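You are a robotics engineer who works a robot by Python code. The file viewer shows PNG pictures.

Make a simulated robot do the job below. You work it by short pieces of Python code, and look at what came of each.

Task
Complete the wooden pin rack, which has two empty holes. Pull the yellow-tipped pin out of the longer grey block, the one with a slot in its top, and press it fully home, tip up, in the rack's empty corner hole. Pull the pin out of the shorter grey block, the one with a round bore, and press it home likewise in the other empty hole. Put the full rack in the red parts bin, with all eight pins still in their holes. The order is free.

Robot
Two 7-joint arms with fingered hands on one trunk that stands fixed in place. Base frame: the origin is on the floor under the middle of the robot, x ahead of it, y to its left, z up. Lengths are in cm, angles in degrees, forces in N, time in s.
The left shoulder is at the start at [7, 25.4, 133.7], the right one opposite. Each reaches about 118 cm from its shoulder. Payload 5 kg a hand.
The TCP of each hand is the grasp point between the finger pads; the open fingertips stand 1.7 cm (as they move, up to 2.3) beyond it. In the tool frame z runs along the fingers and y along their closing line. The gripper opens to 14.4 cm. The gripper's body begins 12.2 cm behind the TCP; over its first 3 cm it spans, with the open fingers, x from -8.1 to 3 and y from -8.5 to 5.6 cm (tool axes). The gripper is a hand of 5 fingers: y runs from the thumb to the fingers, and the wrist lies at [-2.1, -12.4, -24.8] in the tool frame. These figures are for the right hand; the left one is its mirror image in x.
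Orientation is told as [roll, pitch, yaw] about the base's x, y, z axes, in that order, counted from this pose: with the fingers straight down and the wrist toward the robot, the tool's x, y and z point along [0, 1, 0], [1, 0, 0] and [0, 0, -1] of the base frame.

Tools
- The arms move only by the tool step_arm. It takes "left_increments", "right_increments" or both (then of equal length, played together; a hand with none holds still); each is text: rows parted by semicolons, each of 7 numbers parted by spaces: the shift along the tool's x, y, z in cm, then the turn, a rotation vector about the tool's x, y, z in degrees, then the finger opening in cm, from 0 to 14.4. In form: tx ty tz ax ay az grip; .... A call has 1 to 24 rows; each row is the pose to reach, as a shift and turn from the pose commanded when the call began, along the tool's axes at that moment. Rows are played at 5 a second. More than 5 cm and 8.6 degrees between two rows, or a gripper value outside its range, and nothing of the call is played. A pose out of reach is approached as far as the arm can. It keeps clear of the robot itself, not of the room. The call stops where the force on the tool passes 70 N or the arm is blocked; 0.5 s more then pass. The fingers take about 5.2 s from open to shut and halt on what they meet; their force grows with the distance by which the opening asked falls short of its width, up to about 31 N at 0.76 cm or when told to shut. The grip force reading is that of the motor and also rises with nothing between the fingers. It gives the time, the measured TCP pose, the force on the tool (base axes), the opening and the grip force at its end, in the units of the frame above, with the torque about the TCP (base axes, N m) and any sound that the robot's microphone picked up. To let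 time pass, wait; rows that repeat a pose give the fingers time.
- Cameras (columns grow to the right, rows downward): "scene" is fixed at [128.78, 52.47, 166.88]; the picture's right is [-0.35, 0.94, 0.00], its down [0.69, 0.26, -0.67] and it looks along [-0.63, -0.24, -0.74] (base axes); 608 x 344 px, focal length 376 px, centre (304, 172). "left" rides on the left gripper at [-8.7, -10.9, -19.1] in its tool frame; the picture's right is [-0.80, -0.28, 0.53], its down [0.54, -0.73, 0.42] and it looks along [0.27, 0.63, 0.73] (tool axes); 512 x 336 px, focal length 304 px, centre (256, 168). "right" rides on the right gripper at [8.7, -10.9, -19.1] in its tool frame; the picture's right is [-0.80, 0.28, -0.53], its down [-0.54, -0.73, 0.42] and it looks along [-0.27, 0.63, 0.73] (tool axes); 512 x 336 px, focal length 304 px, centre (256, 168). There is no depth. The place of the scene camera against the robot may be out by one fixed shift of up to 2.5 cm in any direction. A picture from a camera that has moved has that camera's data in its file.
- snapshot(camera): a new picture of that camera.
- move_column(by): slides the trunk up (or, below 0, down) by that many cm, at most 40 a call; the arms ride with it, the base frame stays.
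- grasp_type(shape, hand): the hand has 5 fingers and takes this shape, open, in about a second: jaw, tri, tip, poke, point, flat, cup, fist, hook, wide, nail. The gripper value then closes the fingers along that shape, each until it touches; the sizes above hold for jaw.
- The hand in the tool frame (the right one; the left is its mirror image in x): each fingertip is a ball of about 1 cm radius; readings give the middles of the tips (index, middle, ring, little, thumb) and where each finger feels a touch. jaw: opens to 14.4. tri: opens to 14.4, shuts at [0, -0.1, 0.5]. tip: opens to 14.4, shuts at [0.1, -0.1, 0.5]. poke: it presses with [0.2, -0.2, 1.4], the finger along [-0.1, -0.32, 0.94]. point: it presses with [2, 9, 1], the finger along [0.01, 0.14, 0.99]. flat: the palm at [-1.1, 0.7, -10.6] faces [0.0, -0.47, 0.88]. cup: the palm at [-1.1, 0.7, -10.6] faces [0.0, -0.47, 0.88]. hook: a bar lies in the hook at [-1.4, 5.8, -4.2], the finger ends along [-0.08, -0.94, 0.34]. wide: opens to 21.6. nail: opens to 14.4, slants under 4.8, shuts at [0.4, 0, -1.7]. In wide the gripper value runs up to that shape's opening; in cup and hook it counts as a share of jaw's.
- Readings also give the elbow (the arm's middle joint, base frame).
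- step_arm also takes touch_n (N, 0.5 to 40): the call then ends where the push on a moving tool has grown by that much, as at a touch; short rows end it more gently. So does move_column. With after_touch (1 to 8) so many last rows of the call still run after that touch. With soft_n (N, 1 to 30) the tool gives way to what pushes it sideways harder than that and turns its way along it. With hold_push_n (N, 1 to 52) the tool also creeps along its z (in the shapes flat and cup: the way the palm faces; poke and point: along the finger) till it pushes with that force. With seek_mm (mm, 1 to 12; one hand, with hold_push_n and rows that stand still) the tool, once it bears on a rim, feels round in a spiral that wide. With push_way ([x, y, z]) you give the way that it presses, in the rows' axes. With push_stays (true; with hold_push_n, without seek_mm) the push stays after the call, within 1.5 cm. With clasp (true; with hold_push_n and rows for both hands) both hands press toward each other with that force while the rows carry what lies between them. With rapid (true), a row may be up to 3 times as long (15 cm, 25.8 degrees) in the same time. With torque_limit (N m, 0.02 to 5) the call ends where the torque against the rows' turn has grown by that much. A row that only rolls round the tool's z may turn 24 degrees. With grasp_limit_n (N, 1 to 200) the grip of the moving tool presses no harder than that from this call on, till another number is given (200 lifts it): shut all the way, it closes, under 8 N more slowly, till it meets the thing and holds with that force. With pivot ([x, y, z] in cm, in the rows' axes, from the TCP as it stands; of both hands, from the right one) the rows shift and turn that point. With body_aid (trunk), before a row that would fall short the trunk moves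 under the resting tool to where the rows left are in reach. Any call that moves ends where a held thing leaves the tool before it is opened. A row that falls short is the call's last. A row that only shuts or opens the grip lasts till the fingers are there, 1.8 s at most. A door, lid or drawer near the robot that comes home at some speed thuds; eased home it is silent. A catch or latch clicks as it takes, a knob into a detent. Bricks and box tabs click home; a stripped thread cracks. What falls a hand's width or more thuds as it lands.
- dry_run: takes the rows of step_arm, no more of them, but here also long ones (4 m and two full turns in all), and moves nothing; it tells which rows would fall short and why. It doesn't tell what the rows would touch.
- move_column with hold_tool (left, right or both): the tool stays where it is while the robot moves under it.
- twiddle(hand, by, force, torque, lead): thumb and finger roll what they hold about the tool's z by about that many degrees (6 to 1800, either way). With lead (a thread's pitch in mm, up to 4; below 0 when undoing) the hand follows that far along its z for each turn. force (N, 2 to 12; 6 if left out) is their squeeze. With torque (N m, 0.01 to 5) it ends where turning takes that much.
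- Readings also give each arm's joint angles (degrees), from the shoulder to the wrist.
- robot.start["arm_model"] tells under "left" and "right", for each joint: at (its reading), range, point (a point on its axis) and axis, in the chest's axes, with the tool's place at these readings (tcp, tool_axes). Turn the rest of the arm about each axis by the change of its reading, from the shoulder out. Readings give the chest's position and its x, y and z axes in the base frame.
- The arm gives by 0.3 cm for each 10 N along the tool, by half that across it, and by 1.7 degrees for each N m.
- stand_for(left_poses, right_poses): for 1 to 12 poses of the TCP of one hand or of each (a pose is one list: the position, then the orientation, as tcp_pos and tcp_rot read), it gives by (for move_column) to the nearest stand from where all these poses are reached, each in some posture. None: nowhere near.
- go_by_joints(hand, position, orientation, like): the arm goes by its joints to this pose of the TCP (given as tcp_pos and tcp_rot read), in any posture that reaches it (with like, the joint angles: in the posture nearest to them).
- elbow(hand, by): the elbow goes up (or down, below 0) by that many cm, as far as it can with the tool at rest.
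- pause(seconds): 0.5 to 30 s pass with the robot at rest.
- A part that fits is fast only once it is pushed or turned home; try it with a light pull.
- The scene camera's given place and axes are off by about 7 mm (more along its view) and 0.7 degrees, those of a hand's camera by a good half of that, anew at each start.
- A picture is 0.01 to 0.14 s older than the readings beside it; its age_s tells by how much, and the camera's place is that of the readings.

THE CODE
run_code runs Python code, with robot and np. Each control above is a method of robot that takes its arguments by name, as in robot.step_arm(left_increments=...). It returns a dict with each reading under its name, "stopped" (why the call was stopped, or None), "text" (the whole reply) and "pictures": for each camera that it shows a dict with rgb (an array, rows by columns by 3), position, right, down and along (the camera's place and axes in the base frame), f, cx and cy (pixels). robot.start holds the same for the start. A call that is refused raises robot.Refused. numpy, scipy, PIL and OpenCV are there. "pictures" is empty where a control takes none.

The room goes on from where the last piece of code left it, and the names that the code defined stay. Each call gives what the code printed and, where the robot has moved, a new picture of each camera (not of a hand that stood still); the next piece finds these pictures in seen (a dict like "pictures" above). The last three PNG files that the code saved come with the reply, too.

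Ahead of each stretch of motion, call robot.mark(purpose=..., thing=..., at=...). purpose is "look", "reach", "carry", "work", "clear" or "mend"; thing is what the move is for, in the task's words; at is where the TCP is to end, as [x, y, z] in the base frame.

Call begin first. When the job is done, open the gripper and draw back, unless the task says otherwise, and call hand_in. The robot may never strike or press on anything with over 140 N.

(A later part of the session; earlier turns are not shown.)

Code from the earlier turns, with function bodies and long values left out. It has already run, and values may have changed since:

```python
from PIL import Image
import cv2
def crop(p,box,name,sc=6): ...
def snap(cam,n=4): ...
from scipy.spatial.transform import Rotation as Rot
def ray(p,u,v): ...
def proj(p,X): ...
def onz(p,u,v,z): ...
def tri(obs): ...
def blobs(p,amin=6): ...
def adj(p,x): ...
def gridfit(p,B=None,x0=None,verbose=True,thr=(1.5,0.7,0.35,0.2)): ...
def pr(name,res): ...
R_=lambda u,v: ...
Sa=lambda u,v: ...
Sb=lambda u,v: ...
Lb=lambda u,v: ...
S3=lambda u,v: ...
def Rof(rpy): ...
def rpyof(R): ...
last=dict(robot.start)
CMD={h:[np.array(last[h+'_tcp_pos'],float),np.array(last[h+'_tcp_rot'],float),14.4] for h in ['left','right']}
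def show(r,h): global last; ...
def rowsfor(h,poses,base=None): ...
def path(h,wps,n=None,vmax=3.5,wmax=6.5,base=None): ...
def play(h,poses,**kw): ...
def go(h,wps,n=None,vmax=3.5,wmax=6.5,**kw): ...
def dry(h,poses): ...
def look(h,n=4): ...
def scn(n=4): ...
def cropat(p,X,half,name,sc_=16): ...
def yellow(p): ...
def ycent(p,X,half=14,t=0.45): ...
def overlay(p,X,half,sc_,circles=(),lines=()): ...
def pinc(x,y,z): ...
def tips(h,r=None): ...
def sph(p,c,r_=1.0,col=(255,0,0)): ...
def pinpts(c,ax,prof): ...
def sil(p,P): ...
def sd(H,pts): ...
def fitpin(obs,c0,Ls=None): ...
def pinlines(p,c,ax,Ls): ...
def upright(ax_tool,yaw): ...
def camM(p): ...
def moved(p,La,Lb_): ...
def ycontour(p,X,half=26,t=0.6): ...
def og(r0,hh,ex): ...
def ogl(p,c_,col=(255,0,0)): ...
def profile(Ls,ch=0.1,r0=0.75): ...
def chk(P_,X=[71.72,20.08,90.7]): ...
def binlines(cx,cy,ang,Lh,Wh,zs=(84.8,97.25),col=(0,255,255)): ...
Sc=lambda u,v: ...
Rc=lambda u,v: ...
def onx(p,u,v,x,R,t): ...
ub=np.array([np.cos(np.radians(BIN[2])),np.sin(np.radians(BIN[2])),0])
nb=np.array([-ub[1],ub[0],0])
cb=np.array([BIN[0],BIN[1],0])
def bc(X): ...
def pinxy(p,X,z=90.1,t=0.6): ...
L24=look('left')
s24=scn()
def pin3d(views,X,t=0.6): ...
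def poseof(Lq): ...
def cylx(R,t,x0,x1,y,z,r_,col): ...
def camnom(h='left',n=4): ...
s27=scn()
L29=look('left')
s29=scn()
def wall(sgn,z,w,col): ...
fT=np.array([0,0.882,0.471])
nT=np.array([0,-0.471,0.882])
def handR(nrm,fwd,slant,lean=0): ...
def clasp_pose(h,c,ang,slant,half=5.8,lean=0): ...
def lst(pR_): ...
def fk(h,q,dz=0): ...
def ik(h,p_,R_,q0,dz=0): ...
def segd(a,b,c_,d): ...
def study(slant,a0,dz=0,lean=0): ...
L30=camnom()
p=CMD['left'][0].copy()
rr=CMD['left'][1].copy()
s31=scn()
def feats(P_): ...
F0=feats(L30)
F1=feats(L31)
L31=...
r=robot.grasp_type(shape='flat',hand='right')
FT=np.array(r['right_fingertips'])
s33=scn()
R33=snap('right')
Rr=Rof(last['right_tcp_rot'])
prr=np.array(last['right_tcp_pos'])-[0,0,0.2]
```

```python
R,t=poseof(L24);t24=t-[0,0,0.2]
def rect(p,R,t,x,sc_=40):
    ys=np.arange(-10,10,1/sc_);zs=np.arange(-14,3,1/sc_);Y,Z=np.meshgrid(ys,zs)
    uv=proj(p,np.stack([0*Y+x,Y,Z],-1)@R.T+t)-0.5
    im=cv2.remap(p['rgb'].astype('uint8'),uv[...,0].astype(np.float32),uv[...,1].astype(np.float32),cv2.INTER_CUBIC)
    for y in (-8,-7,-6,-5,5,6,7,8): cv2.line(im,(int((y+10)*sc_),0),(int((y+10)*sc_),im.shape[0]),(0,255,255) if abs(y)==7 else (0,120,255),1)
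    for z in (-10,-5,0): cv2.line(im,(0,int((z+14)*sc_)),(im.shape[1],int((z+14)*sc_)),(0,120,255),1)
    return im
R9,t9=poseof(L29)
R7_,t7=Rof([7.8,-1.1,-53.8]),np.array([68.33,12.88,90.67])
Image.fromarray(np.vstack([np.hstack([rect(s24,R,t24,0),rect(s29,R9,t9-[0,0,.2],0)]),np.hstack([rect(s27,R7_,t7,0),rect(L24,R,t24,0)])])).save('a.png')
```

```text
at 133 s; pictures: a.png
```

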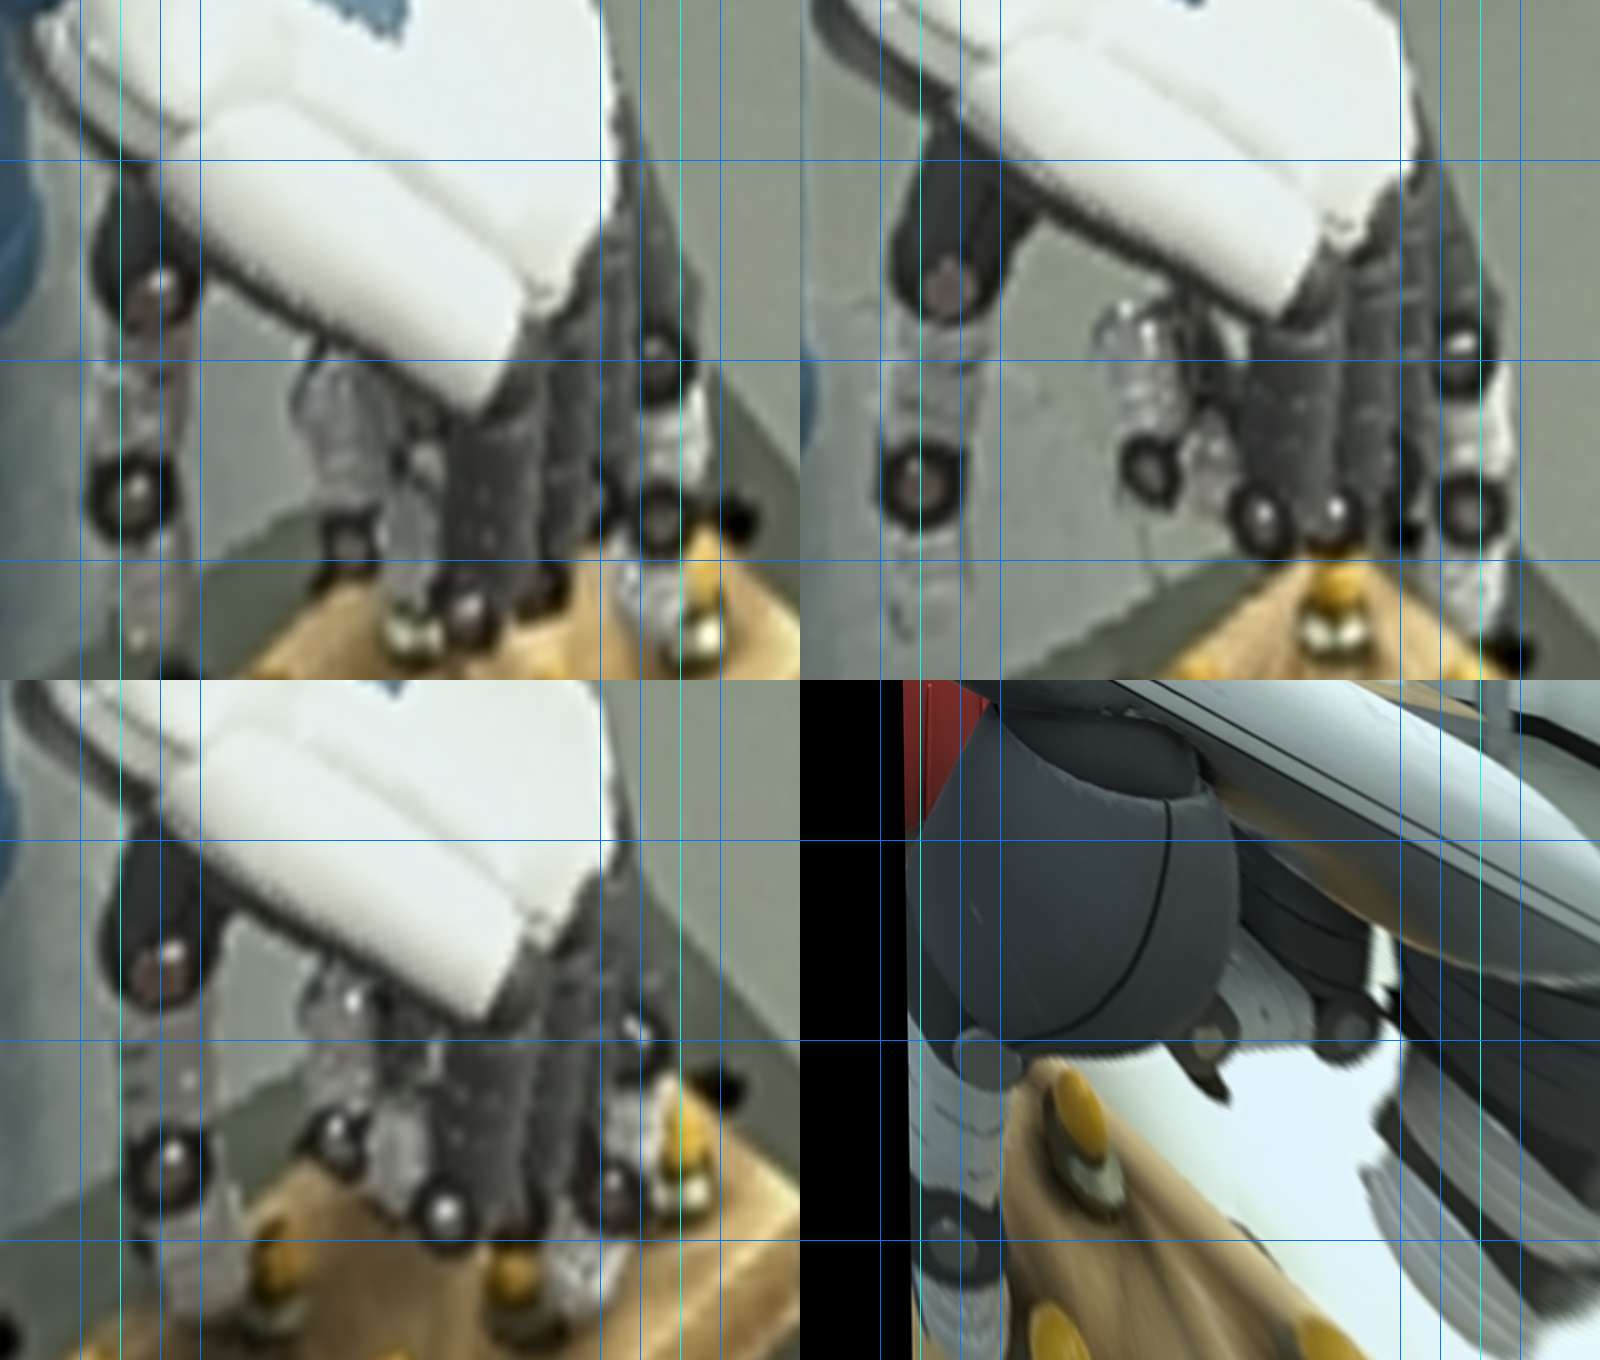

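```python
CMD['left'][0]=np.array(last['left_tcp_pos']);CMD['left'][1]=np.array(last['left_tcp_rot'])
robot.mark(purpose='reach',thing='the full rack',at=[67.3,9.8,88.0])
r=go('left',[([68.2,12.6,95.2],[8,-1.3,-48],13),([67.35,9.85,96.3],[10,-1.1,-8.8],13)],n=20)
r=robot.grasp_type(shape='tri',hand='left');show(r,'left');CMD['left'][2]=14.4
L34=look('left');s34=scn();R34,_=gridfit(snap('right'))
crop(L34,(200,60,512,336),'a.png',4);crop(s34,(200,130,310,215),'b.png',11);crop(R34,(0,180,110,325),'c.png',8)
```

```text
t 137.3 stopped None
   left_tcp_pos [67.49, 9.74, 96.17]
   left_tcp_rot [9.9, -1.1, -8.7]
   left_wrist_force [0.6, 0.5, 0.2]
   left_ft_torque [0.01, 0.01, 0.0]
   left_gripper_width 12.96
   left_gripper_force 0.1
   left_shape tip
   left_fingertips [[0.0, 7.54, 0.7], [1.19, -0.54, -6.58], [3.53, -1.04, -7.83], [5.18, -1.11, -8.83], [0.09, -7.72, 0.42]]
   left_joint angles [59.9, 36.8, -72.8, 120.7, 29.3, -92.9, 61.7]
   left_elbow [41.81, 50.67, 114.9]
t 138.2 stopped None
   left_tcp_pos [67.49, 9.74, 96.16]
   left_tcp_rot [9.8, -1.1, -8.7]
   left_wrist_force [-0.4, -0.1, -0.7]
   left_ft_torque [0.02, -0.01, 0.01]
   left_gripper_width 13.53
   left_gripper_force 0.1
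   left_shape tri
   left_fingertips [[-1.23, 8.2, 0.5], [1.33, 7.71, 0.65], [3.53, -1.04, -7.83], [5.18, -1.11, -8.83], [-0.01, -8.19, 0.31]]
   left_joint angles [59.9, 36.8, -72.8, 120.7, 29.3, -92.9, 61.6]
   left_elbow [41.81, 50.67, 114.9]
n 23 dx [ 0.08 -0.04  0.24  0.06  0.09  0.03] rms 0.20422257901596771
n 49 dx [-0.04 -0.06 -0.11 -0.04 -0.05 -0.07] rms 0.13651738783723005
at 140 s; pictures: scene, left, a.png, b.png, c.png
```

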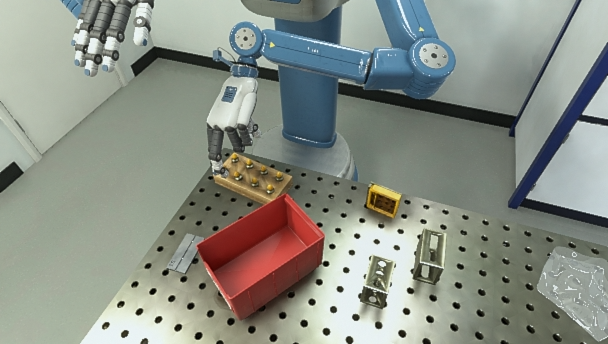

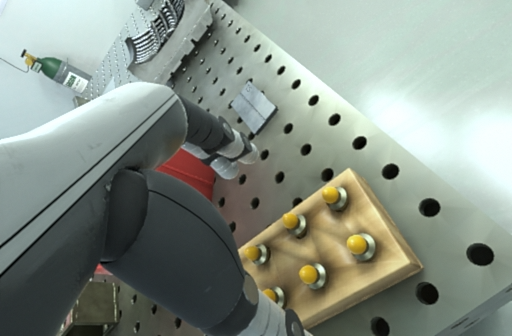

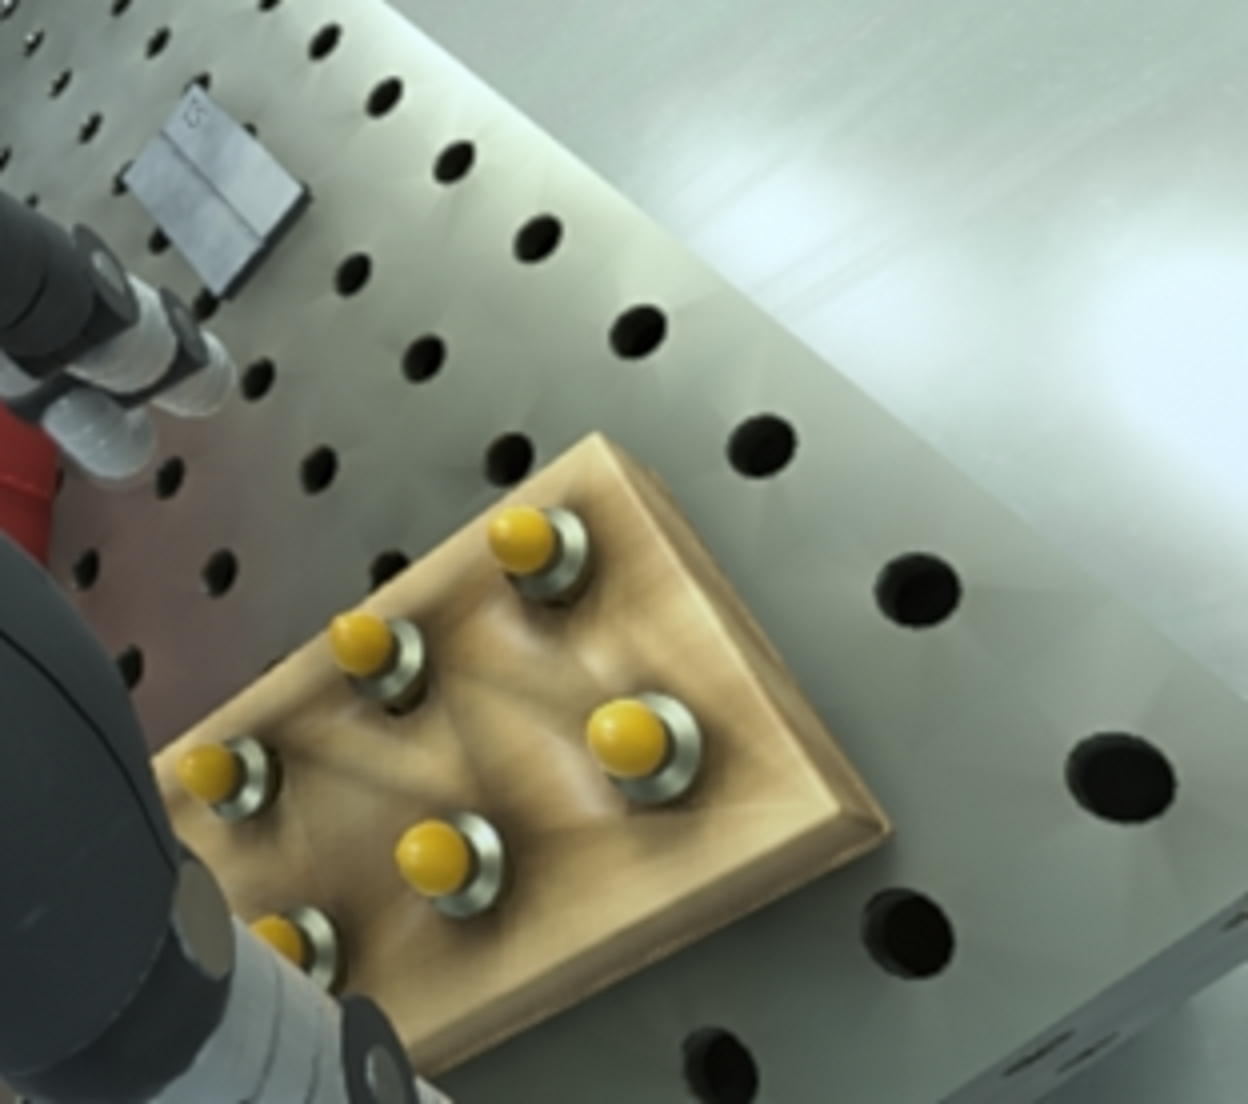

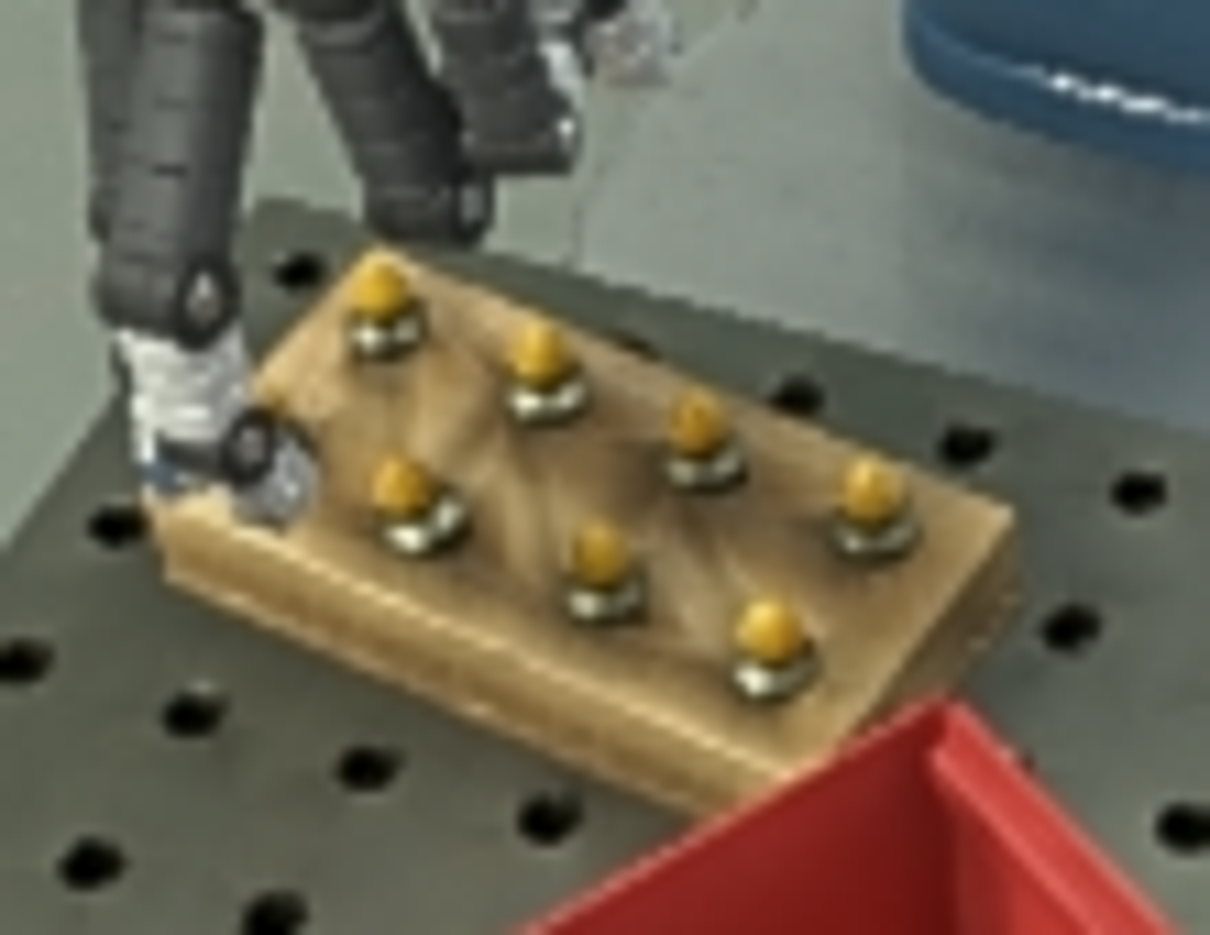

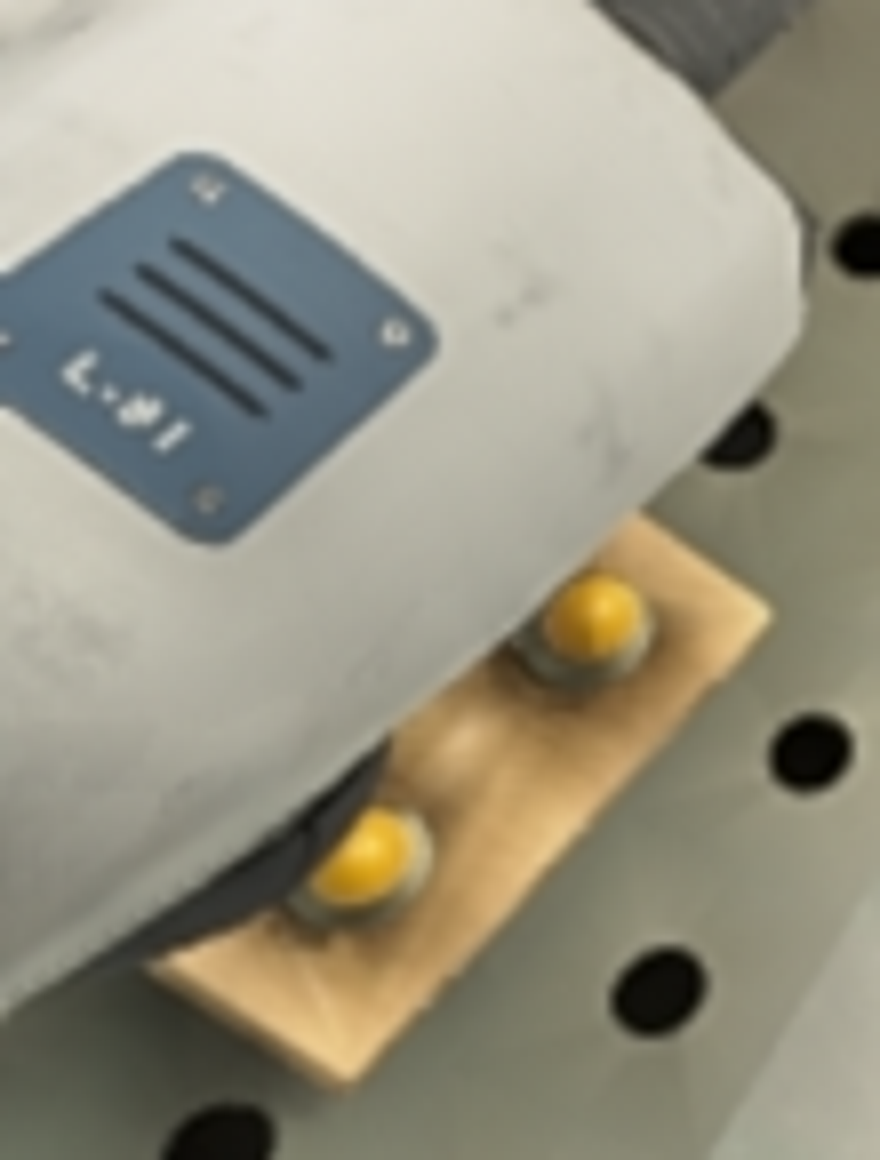

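```python
s35=scn();L35,_=gridfit(snap('left'))
def cr(p,b,k): return np.array(Image.fromarray(p['rgb'].astype('uint8')).crop(b).resize(((b[2]-b[0])*k,(b[3]-b[1])*k),Image.BICUBIC))
b=(205,145,300,210)
Image.fromarray(np.vstack([np.hstack([cr(s31,b,8),cr(s33,b,8)]),np.hstack([cr(s34,b,8),cr(s35,b,8)])])).save('a.png')
b=(230,160,430,336)
Image.fromarray(np.hstack([cr(L34,b,4),cr(L35,b,4)])).save('b.png')
c1=tri([(L34,200+597/4,60+432/4),(R34,776/8,180+612/8)]);c2=tri([(L34,200+838/4,60+803/4),(R34,345/8,180+1088/8)]);pr('c1',c1);pr('c2',c2)
c3=onz(s34,200+1015/11,130+512/11,88.33);print(c3,onz(L34,200+893/4,60+830/4,84.8),onz(L34,200+155/4,60+762/4,88.33),onz(L34,200+597/4,60+432/4,88.33),onz(L34,200+440/4,60+1076/4,84.8))
```

```text
n 24 dx [ 0.07 -0.05  0.24  0.07  0.08  0.04] rms 0.21578551017139289
c1 [71.35  2.26 88.28] 0.36
c2 [61.43  3.7  89.09] 1.01
[64.6  23.43 88.33] [61.64  3.85 84.8 ] [73.72 17.94 88.33] [71.31  2.29 88.33] [63.4  16.17 84.8 ]
at 143 s; pictures: a.png, b.png
```

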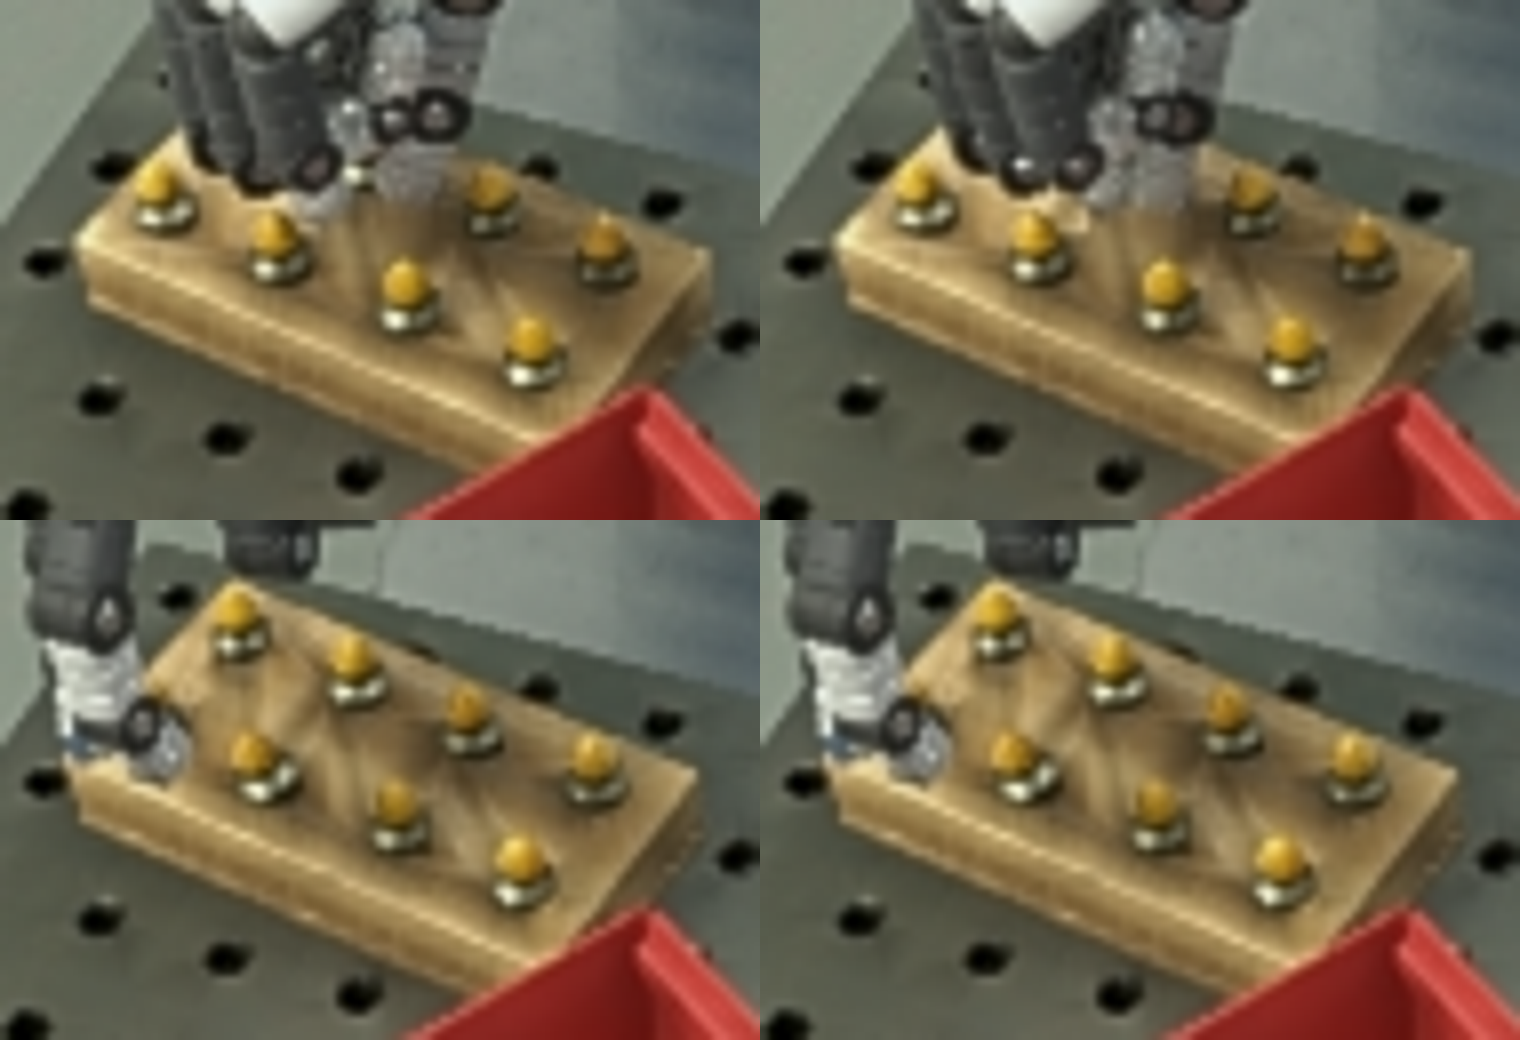

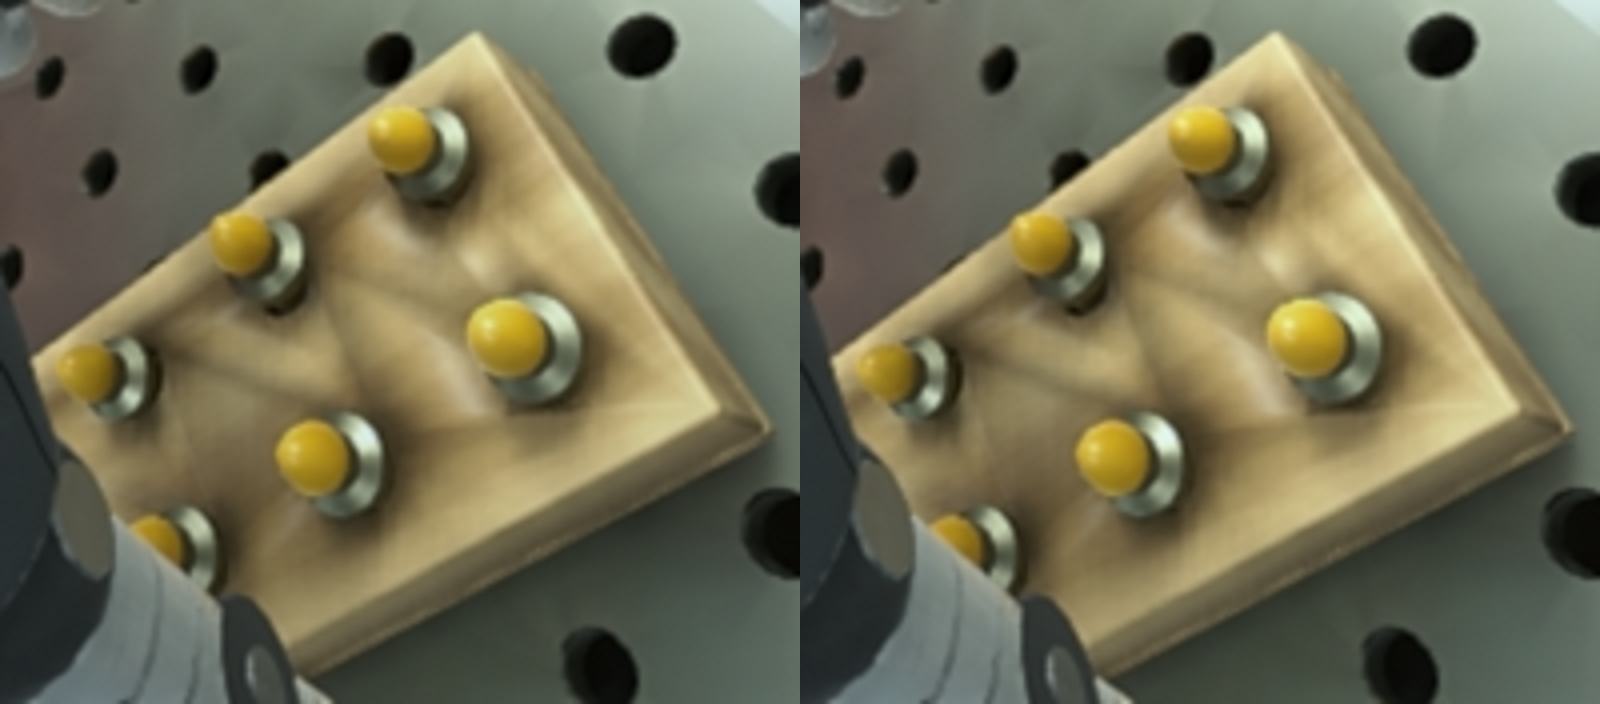

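```python
from scipy.spatial import cKDTree
def Rk(yaw,th): return Rot.from_euler('xyz',[-th,0,yaw],degrees=True).as_matrix()
def rpt(O,yaw,th,s_,h_,w=0): return np.array(O)+Rk(yaw,th)@[w,-s_,h_]
def gpose(O,yaw,th,s_,h_,rho):
    rr=np.array([rho-th,0,yaw],float);return rpt(O,yaw,th,s_,h_)-Rof(rr)@[0,-0.03,0.52],rr
O0=np.array([69.5,22.81,85.0]);Y0=-8.9;YB=57.25;ZF=85.35
def Ob(u,n=0,z=0): return cb+u*ub+n*nb+[0,0,ZF+z]
pts=[]
for z in np.arange(0,12.11,0.1):
    hw=6.72+0.46*z/12.1;hl=11.05+0.47*z/12.1
    for d in (0,0.33):
        for a in np.arange(-hl-d,hl+d,0.15): pts+= [(a,hw+d,z),(a,-hw-d,z)]
        for b_ in np.arange(-hw-d,hw+d,0.15):
            pts.append((-hl-d,b_,z))
            if z<=6.2 or abs(b_)>hw-1.05: pts.append((hl+d,b_,z))
BP=np.array([Ob(*q_) for q_ in pts]);BT=cKDTree(BP)
def handsph(e=0):
    ch={'index':[(-1.22,5.65+e,.58,1.05),(-1.2,6.25+.7*e,-1.75,1.2),(-1.15,6.35+.3*e,-5.3,1.3),(-1.1,3.65,-10.8,1.5)],
        'middle':[(1.25,5.65+e,.6,1.05),(1.3,7.25+.8*e,-1.4,1.25),(1.35,8.0+.4*e,-5.3,1.35),(1.4,4.6,-11.2,1.5)],
        'thumb':[(0,-5.7-e,.4,1.15),(0,-6.3-.6*e,-2.5,1.4),(-.3,-6.0,-7.5,1.8),(-.5,-5.8,-13,2.8)],
        'ring':[(3.5,-1,-7.9,1.1),(4,-.4,-5.6,1.2),(4.5,3.1,-5.4,1.3),(4.2,3.6,-11,1.5)],
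        'little':[(5.2,-1.2,-8.8,1),(5.8,-.6,-6.7,1.1),(6.8,2.1,-6.5,1.2),(6.8,2,-11,1.5),(6.6,-3,-14,1.7),(6,-7,-17,2.2)]}
    return {k:np.vstack([np.linspace(v[i],v[i+1],8) for i in range(len(v)-1)]) for k,v in ch.items()}
def clear(p_,rr,e=0):
    return {k:round(float((BT.query(v[:,:3]@Rof(rr).T+p_)[0]-v[:,3]).min()),2) for k,v in handsph(e).items()}
ULIP=11.36;HL=6.15
def nose_u(th): return ULIP-HL/np.tan(np.radians(th))
for s_ in (13.3,13.8,14.3):
  for rho in (10,20):
    for th in (60,64,67):
        g=gpose(Ob(nose_u(th)),YB,th,s_,2.4,rho);print(s_,rho,th,clear(*g),'open',min(clear(*g,0.8).values()))
for th in (64,55,45,35,32,30,28):
    g=gpose(Ob(nose_u(th)),YB,th,17.8,2.0,15);print(th,g[0],clear(*g))
g=[gpose(O0,Y0,0,13.8,2.4,15),gpose(O0,Y0,64,13.8,2.4,15),gpose(O0+[0,0,15],Y0,64,13.8,2.4,15),gpose(Ob(5,0,14),YB,64,13.8,2.4,15),gpose(Ob(nose_u(64)),YB,64,13.8,2.4,15)]+[gpose(Ob(nose_u(th)),YB,th,17.8,2.0,15) for th in (64,45,30)]+[gpose(Ob(nose_u(th)),YB,th,22,2.0,8) for th in (30,18)]
dry('left',[(a,b_,10) for a,b_ in g])
```

```text
13.3 10 60 {'index': 1.01, 'middle': -0.79, 'thumb': -0.19, 'ring': 2.87, 'little': 3.83} open -0.97
13.3 10 64 {'index': 1.09, 'middle': -0.61, 'thumb': -0.05, 'ring': 2.82, 'little': 3.73} open -0.89
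13.3 10 67 {'index': 1.16, 'middle': -0.42, 'thumb': 0.11, 'ring': 2.77, 'little': 3.07} open -0.7
13.3 20 60 {'index': 1.02, 'middle': -0.73, 'thumb': -0.18, 'ring': 3.34, 'little': 4.11} open -0.99
13.3 20 64 {'index': 1.04, 'middle': -0.46, 'thumb': -0.04, 'ring': 3.23, 'little': 4.0} open -0.72
13.3 20 67 {'index': 1.08, 'middle': -0.28, 'thumb': 0.13, 'ring': 3.14, 'little': 3.93} open -0.54
13.8 10 60 {'index': 1.5, 'middle': -0.71, 'thumb': 0.26, 'ring': 2.99, 'little': 3.86} open -0.98
13.8 10 64 {'index': 1.58, 'middle': -0.52, 'thumb': 0.39, 'ring': 2.92, 'little': 3.83} open -0.75
13.8 10 67 {'index': 1.64, 'middle': -0.36, 'thumb': 0.53, 'ring': 2.87, 'little': 3.5} open -0.56
13.8 20 60 {'index': 1.5, 'middle': -0.6, 'thumb': 0.28, 'ring': 3.56, 'little': 4.25} open -0.82
13.8 20 64 {'index': 1.52, 'middle': -0.39, 'thumb': 0.41, 'ring': 3.45, 'little': 4.12} open -0.61
13.8 20 67 {'index': 1.57, 'middle': -0.21, 'thumb': 0.54, 'ring': 3.35, 'little': 4.03} open -0.36
14.3 10 60 {'index': 2.0, 'middle': -0.38, 'thumb': 0.74, 'ring': 3.15, 'little': 3.91} open -0.49
14.3 10 64 {'index': 2.07, 'middle': -0.17, 'thumb': 0.86, 'ring': 3.07, 'little': 3.87} open -0.3
14.3 10 67 {'index': 2.14, 'middle': -0.02, 'thumb': 0.98, 'ring': 3.0, 'little': 3.84} open -0.14
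14.3 20 60 {'index': 1.98, 'middle': -0.27, 'thumb': 0.76, 'ring': 3.82, 'little': 4.43} open -0.42
14.3 20 64 {'index': 2.02, 'middle': -0.04, 'thumb': 0.88, 'ring': 3.7, 'little': 4.28} open -0.16
14.3 20 67 {'index': 2.06, 'middle': 0.11, 'thumb': 1.0, 'ring': 3.59, 'little': 4.17} open -0.0
64 [102.85  19.55 102.57] {'index': 5.55, 'middle': 3.14, 'thumb': 4.3, 'ring': 5.34, 'little': 5.4}
55 [103.96  18.83 101.48] {'index': 5.41, 'middle': 2.93, 'thumb': 4.12, 'ring': 5.35, 'little': 5.65}
45 [104.66  18.38  99.8 ] {'index': 4.98, 'middle': 2.46, 'thumb': 3.68, 'ring': 4.7, 'little': 5.62}
35 [104.41  18.54  97.69] {'index': 3.86, 'middle': 1.29, 'thumb': 2.53, 'ring': 3.86, 'little': 5.25}
32 [104.05  18.77  96.98] {'index': 3.27, 'middle': 0.71, 'thumb': 1.93, 'ring': 3.66, 'little': 5.09}
30 [103.7   19.    96.48] {'index': 2.78, 'middle': 0.23, 'thumb': 1.44, 'ring': 3.59, 'little': 4.97}
28 [103.25  19.29  95.98] {'index': 2.19, 'middle': -0.36, 'thumb': 0.84, 'ring': 3.61, 'little': 4.85}
every row is in reach
left fingertips at the last pose, as now bent (base frame): [[107.2, 26.5, 94.4], [105.1, 27.8, 93.9], [97.1, 22.0, 101.7], [95.6, 22.9, 102.4], [97.3, 13.3, 94.3]]
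at 145 s; pictures: scene
```

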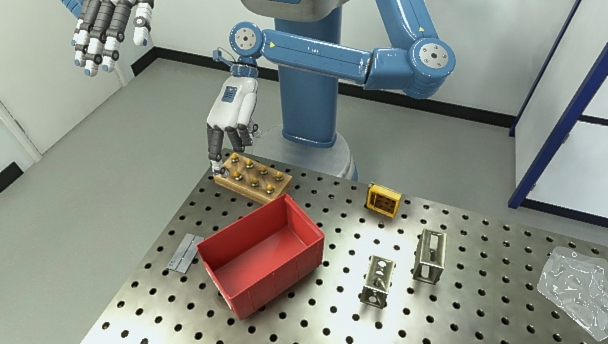

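```python
SG,HG,RHO=14.8,2.3,25
for th in (50,55,60,64):
    g=gpose(Ob(nose_u(th)),YB,th,SG,HG,RHO);print(th,clear(*g),'open',min(clear(*g,0.8).values()))
CMD['left'][0]=np.array(last['left_tcp_pos']);CMD['left'][1]=np.array(last['left_tcp_rot'])
pG,rG=gpose(O0,Y0,0,SG,HG,RHO);print(pG,rG)
robot.mark(purpose='reach',thing='the full rack',at=list(pG))
poses=path('left',[(pG+[0,0,4.5],rG,11.6),(pG,rG,11.6)],n=16)
dry('left',poses)
r=play('left',poses,touch_n=3)
print(tips('left'))
L36=look('left');s36=scn()
crop(L36,(200,100,512,336),'a.png',4);crop(s36,(190,120,310,215),'b.png',9)
```

```text
50 {'index': 2.36, 'middle': -0.13, 'thumb': 1.08, 'ring': 4.52, 'little': 5.37} open -0.13
55 {'index': 2.44, 'middle': 0.03, 'thumb': 1.17, 'ring': 4.55, 'little': 5.26} open -0.05
60 {'index': 2.46, 'middle': 0.19, 'thumb': 1.26, 'ring': 4.49, 'little': 5.07} open 0.1
64 {'index': 2.48, 'middle': 0.39, 'thumb': 1.36, 'ring': 4.38, 'little': 4.88} open 0.31
[67.21  7.97 87.77] [25.   0.  -8.9]
every row is in reach
left fingertips at the last pose, as now bent (base frame): [[75.1, 5.9, 86.9], [75.4, 8.2, 87.9], [66.1, 8.0, 96.4], [66.1, 9.0, 98.0], [59.0, 9.4, 87.6]]
t 149.8 stopped None
   left_tcp_pos [67.13, 7.98, 87.93]
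   left_tcp_rot [25.3, 0.1, -8.6]
   left_wrist_force [0.1, 0.3, 0.0]
   left_ft_torque [0.04, 0.02, 0.02]
   left_gripper_width 11.59
   left_gripper_force 0.1
   left_shape tri
   left_fingertips [[-1.17, 6.74, 0.57], [1.3, 6.88, 0.43], [3.53, -1.04, -7.83], [5.2, -1.19, -8.79], [0.03, -6.9, 0.44]]
   left_joint angles [59.6, 27.4, -84.8, 111.9, 18.3, -100.5, 61.0]
   left_elbow [44.21, 43.67, 112.38]
[[73.67  6.17 86.9 ]
 [74.14  8.29 88.08]
 [66.09  7.98 96.52]
 [66.11  9.09 98.1 ]
 [60.34  9.22 87.56]]
n 9 dx [ 0.05 -0.07  0.1   0.19  0.13 -0.04] rms 0.19694721797184134
at 150 s; pictures: scene, left, a.png, b.png
```

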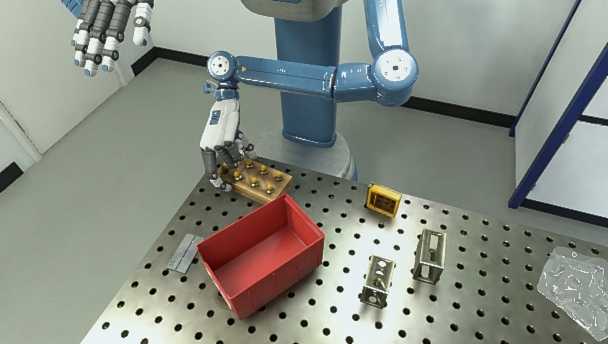

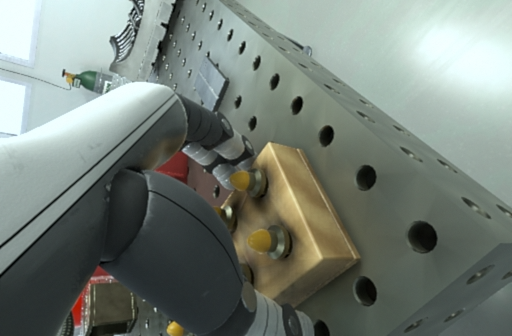

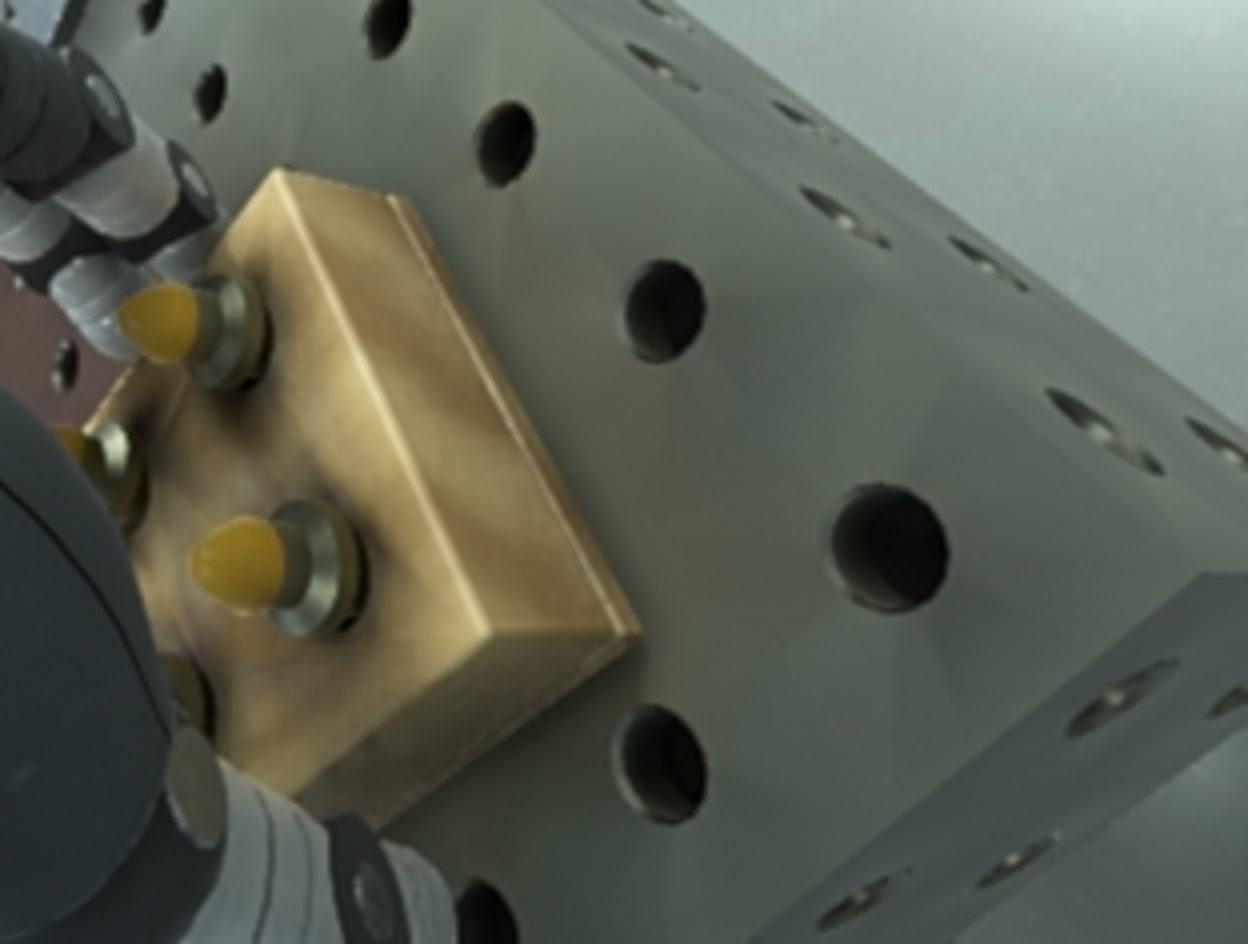

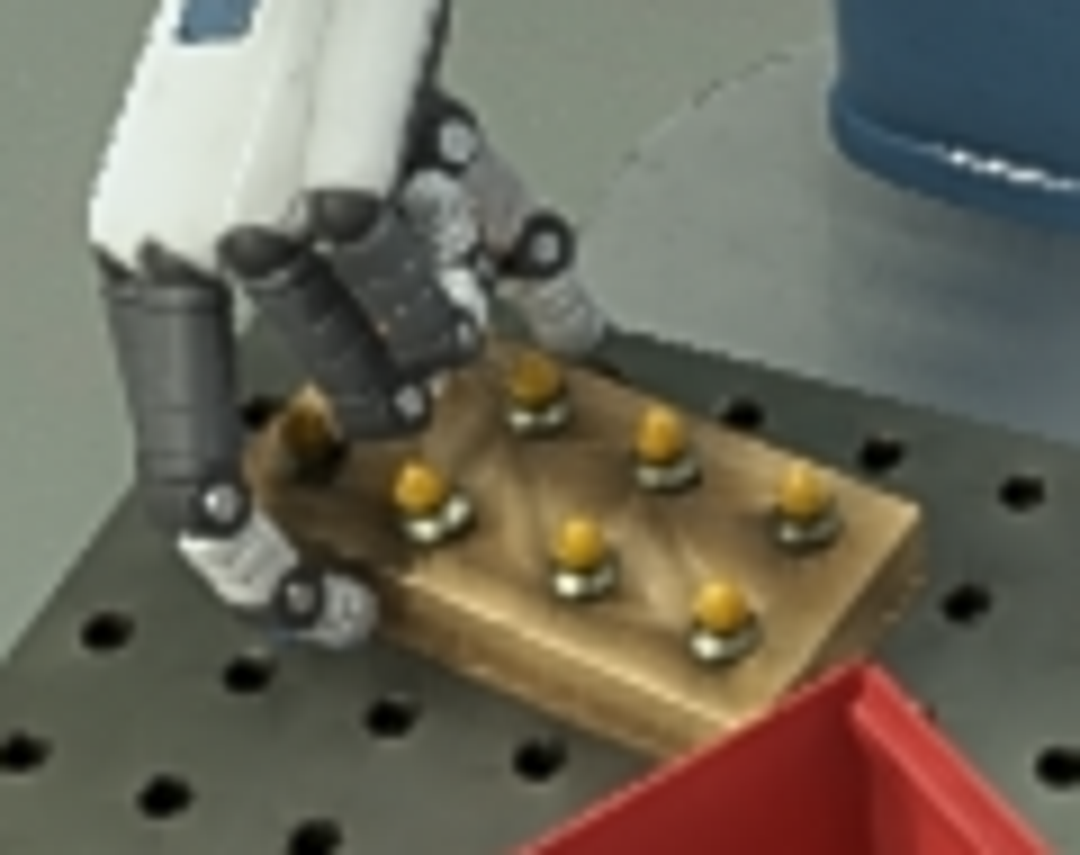

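```python
p=CMD['left'][0]+[0.05,0,-0.42];rr=CMD['left'][1].copy()
r=play('left',[(p,rr,11),(p,rr,0),(p,rr,0)],grasp_limit_n=200)
print(tips('left'))
L37=look('left');s37=scn()
crop(L37,(200,100,512,336),'a.png',4);crop(s37,(190,120,310,215),'b.png',9)
```

```text
t 151.8 stopped None
   left_tcp_pos [67.09, 8.07, 87.5]
   left_tcp_rot [25.3, 0.0, -8.6]
   left_wrist_force [1.4, 1.1, 0.0]
   left_mean force [1.48, 0.63, 0.22]
   left_ft_torque [0.0, -0.12, 0.0]
   left_gripper_width 9.43
   left_gripper_force 31.4
   left_shape tri
   left_fingertips [[-1.31, 5.69, 0.62], [1.17, 5.66, 0.59], [3.53, -0.92, -8.78], [5.22, -0.91, -9.61], [-0.11, -5.78, 0.53]]
   left_touch [[-1.28, 5.04, 0.67], [1.17, 4.99, 0.63], None, None, [-0.14, -5.02, 0.49]]
   left_joint angles [59.3, 27.4, -85.0, 111.6, 17.8, -100.1, 61.2]
   left_elbow [44.47, 43.68, 112.16]
[[72.58  6.31 86.38]
 [72.88  8.52 87.47]
 [66.1   7.65 96.95]
 [66.28  8.81 98.42]
 [61.39  9.06 86.97]]
n 7 dx [ 0.11  0.03  0.07  0.06  0.08 -0.07] rms 0.1064239616790096
at 152 s; pictures: scene, left, a.png, b.png
```

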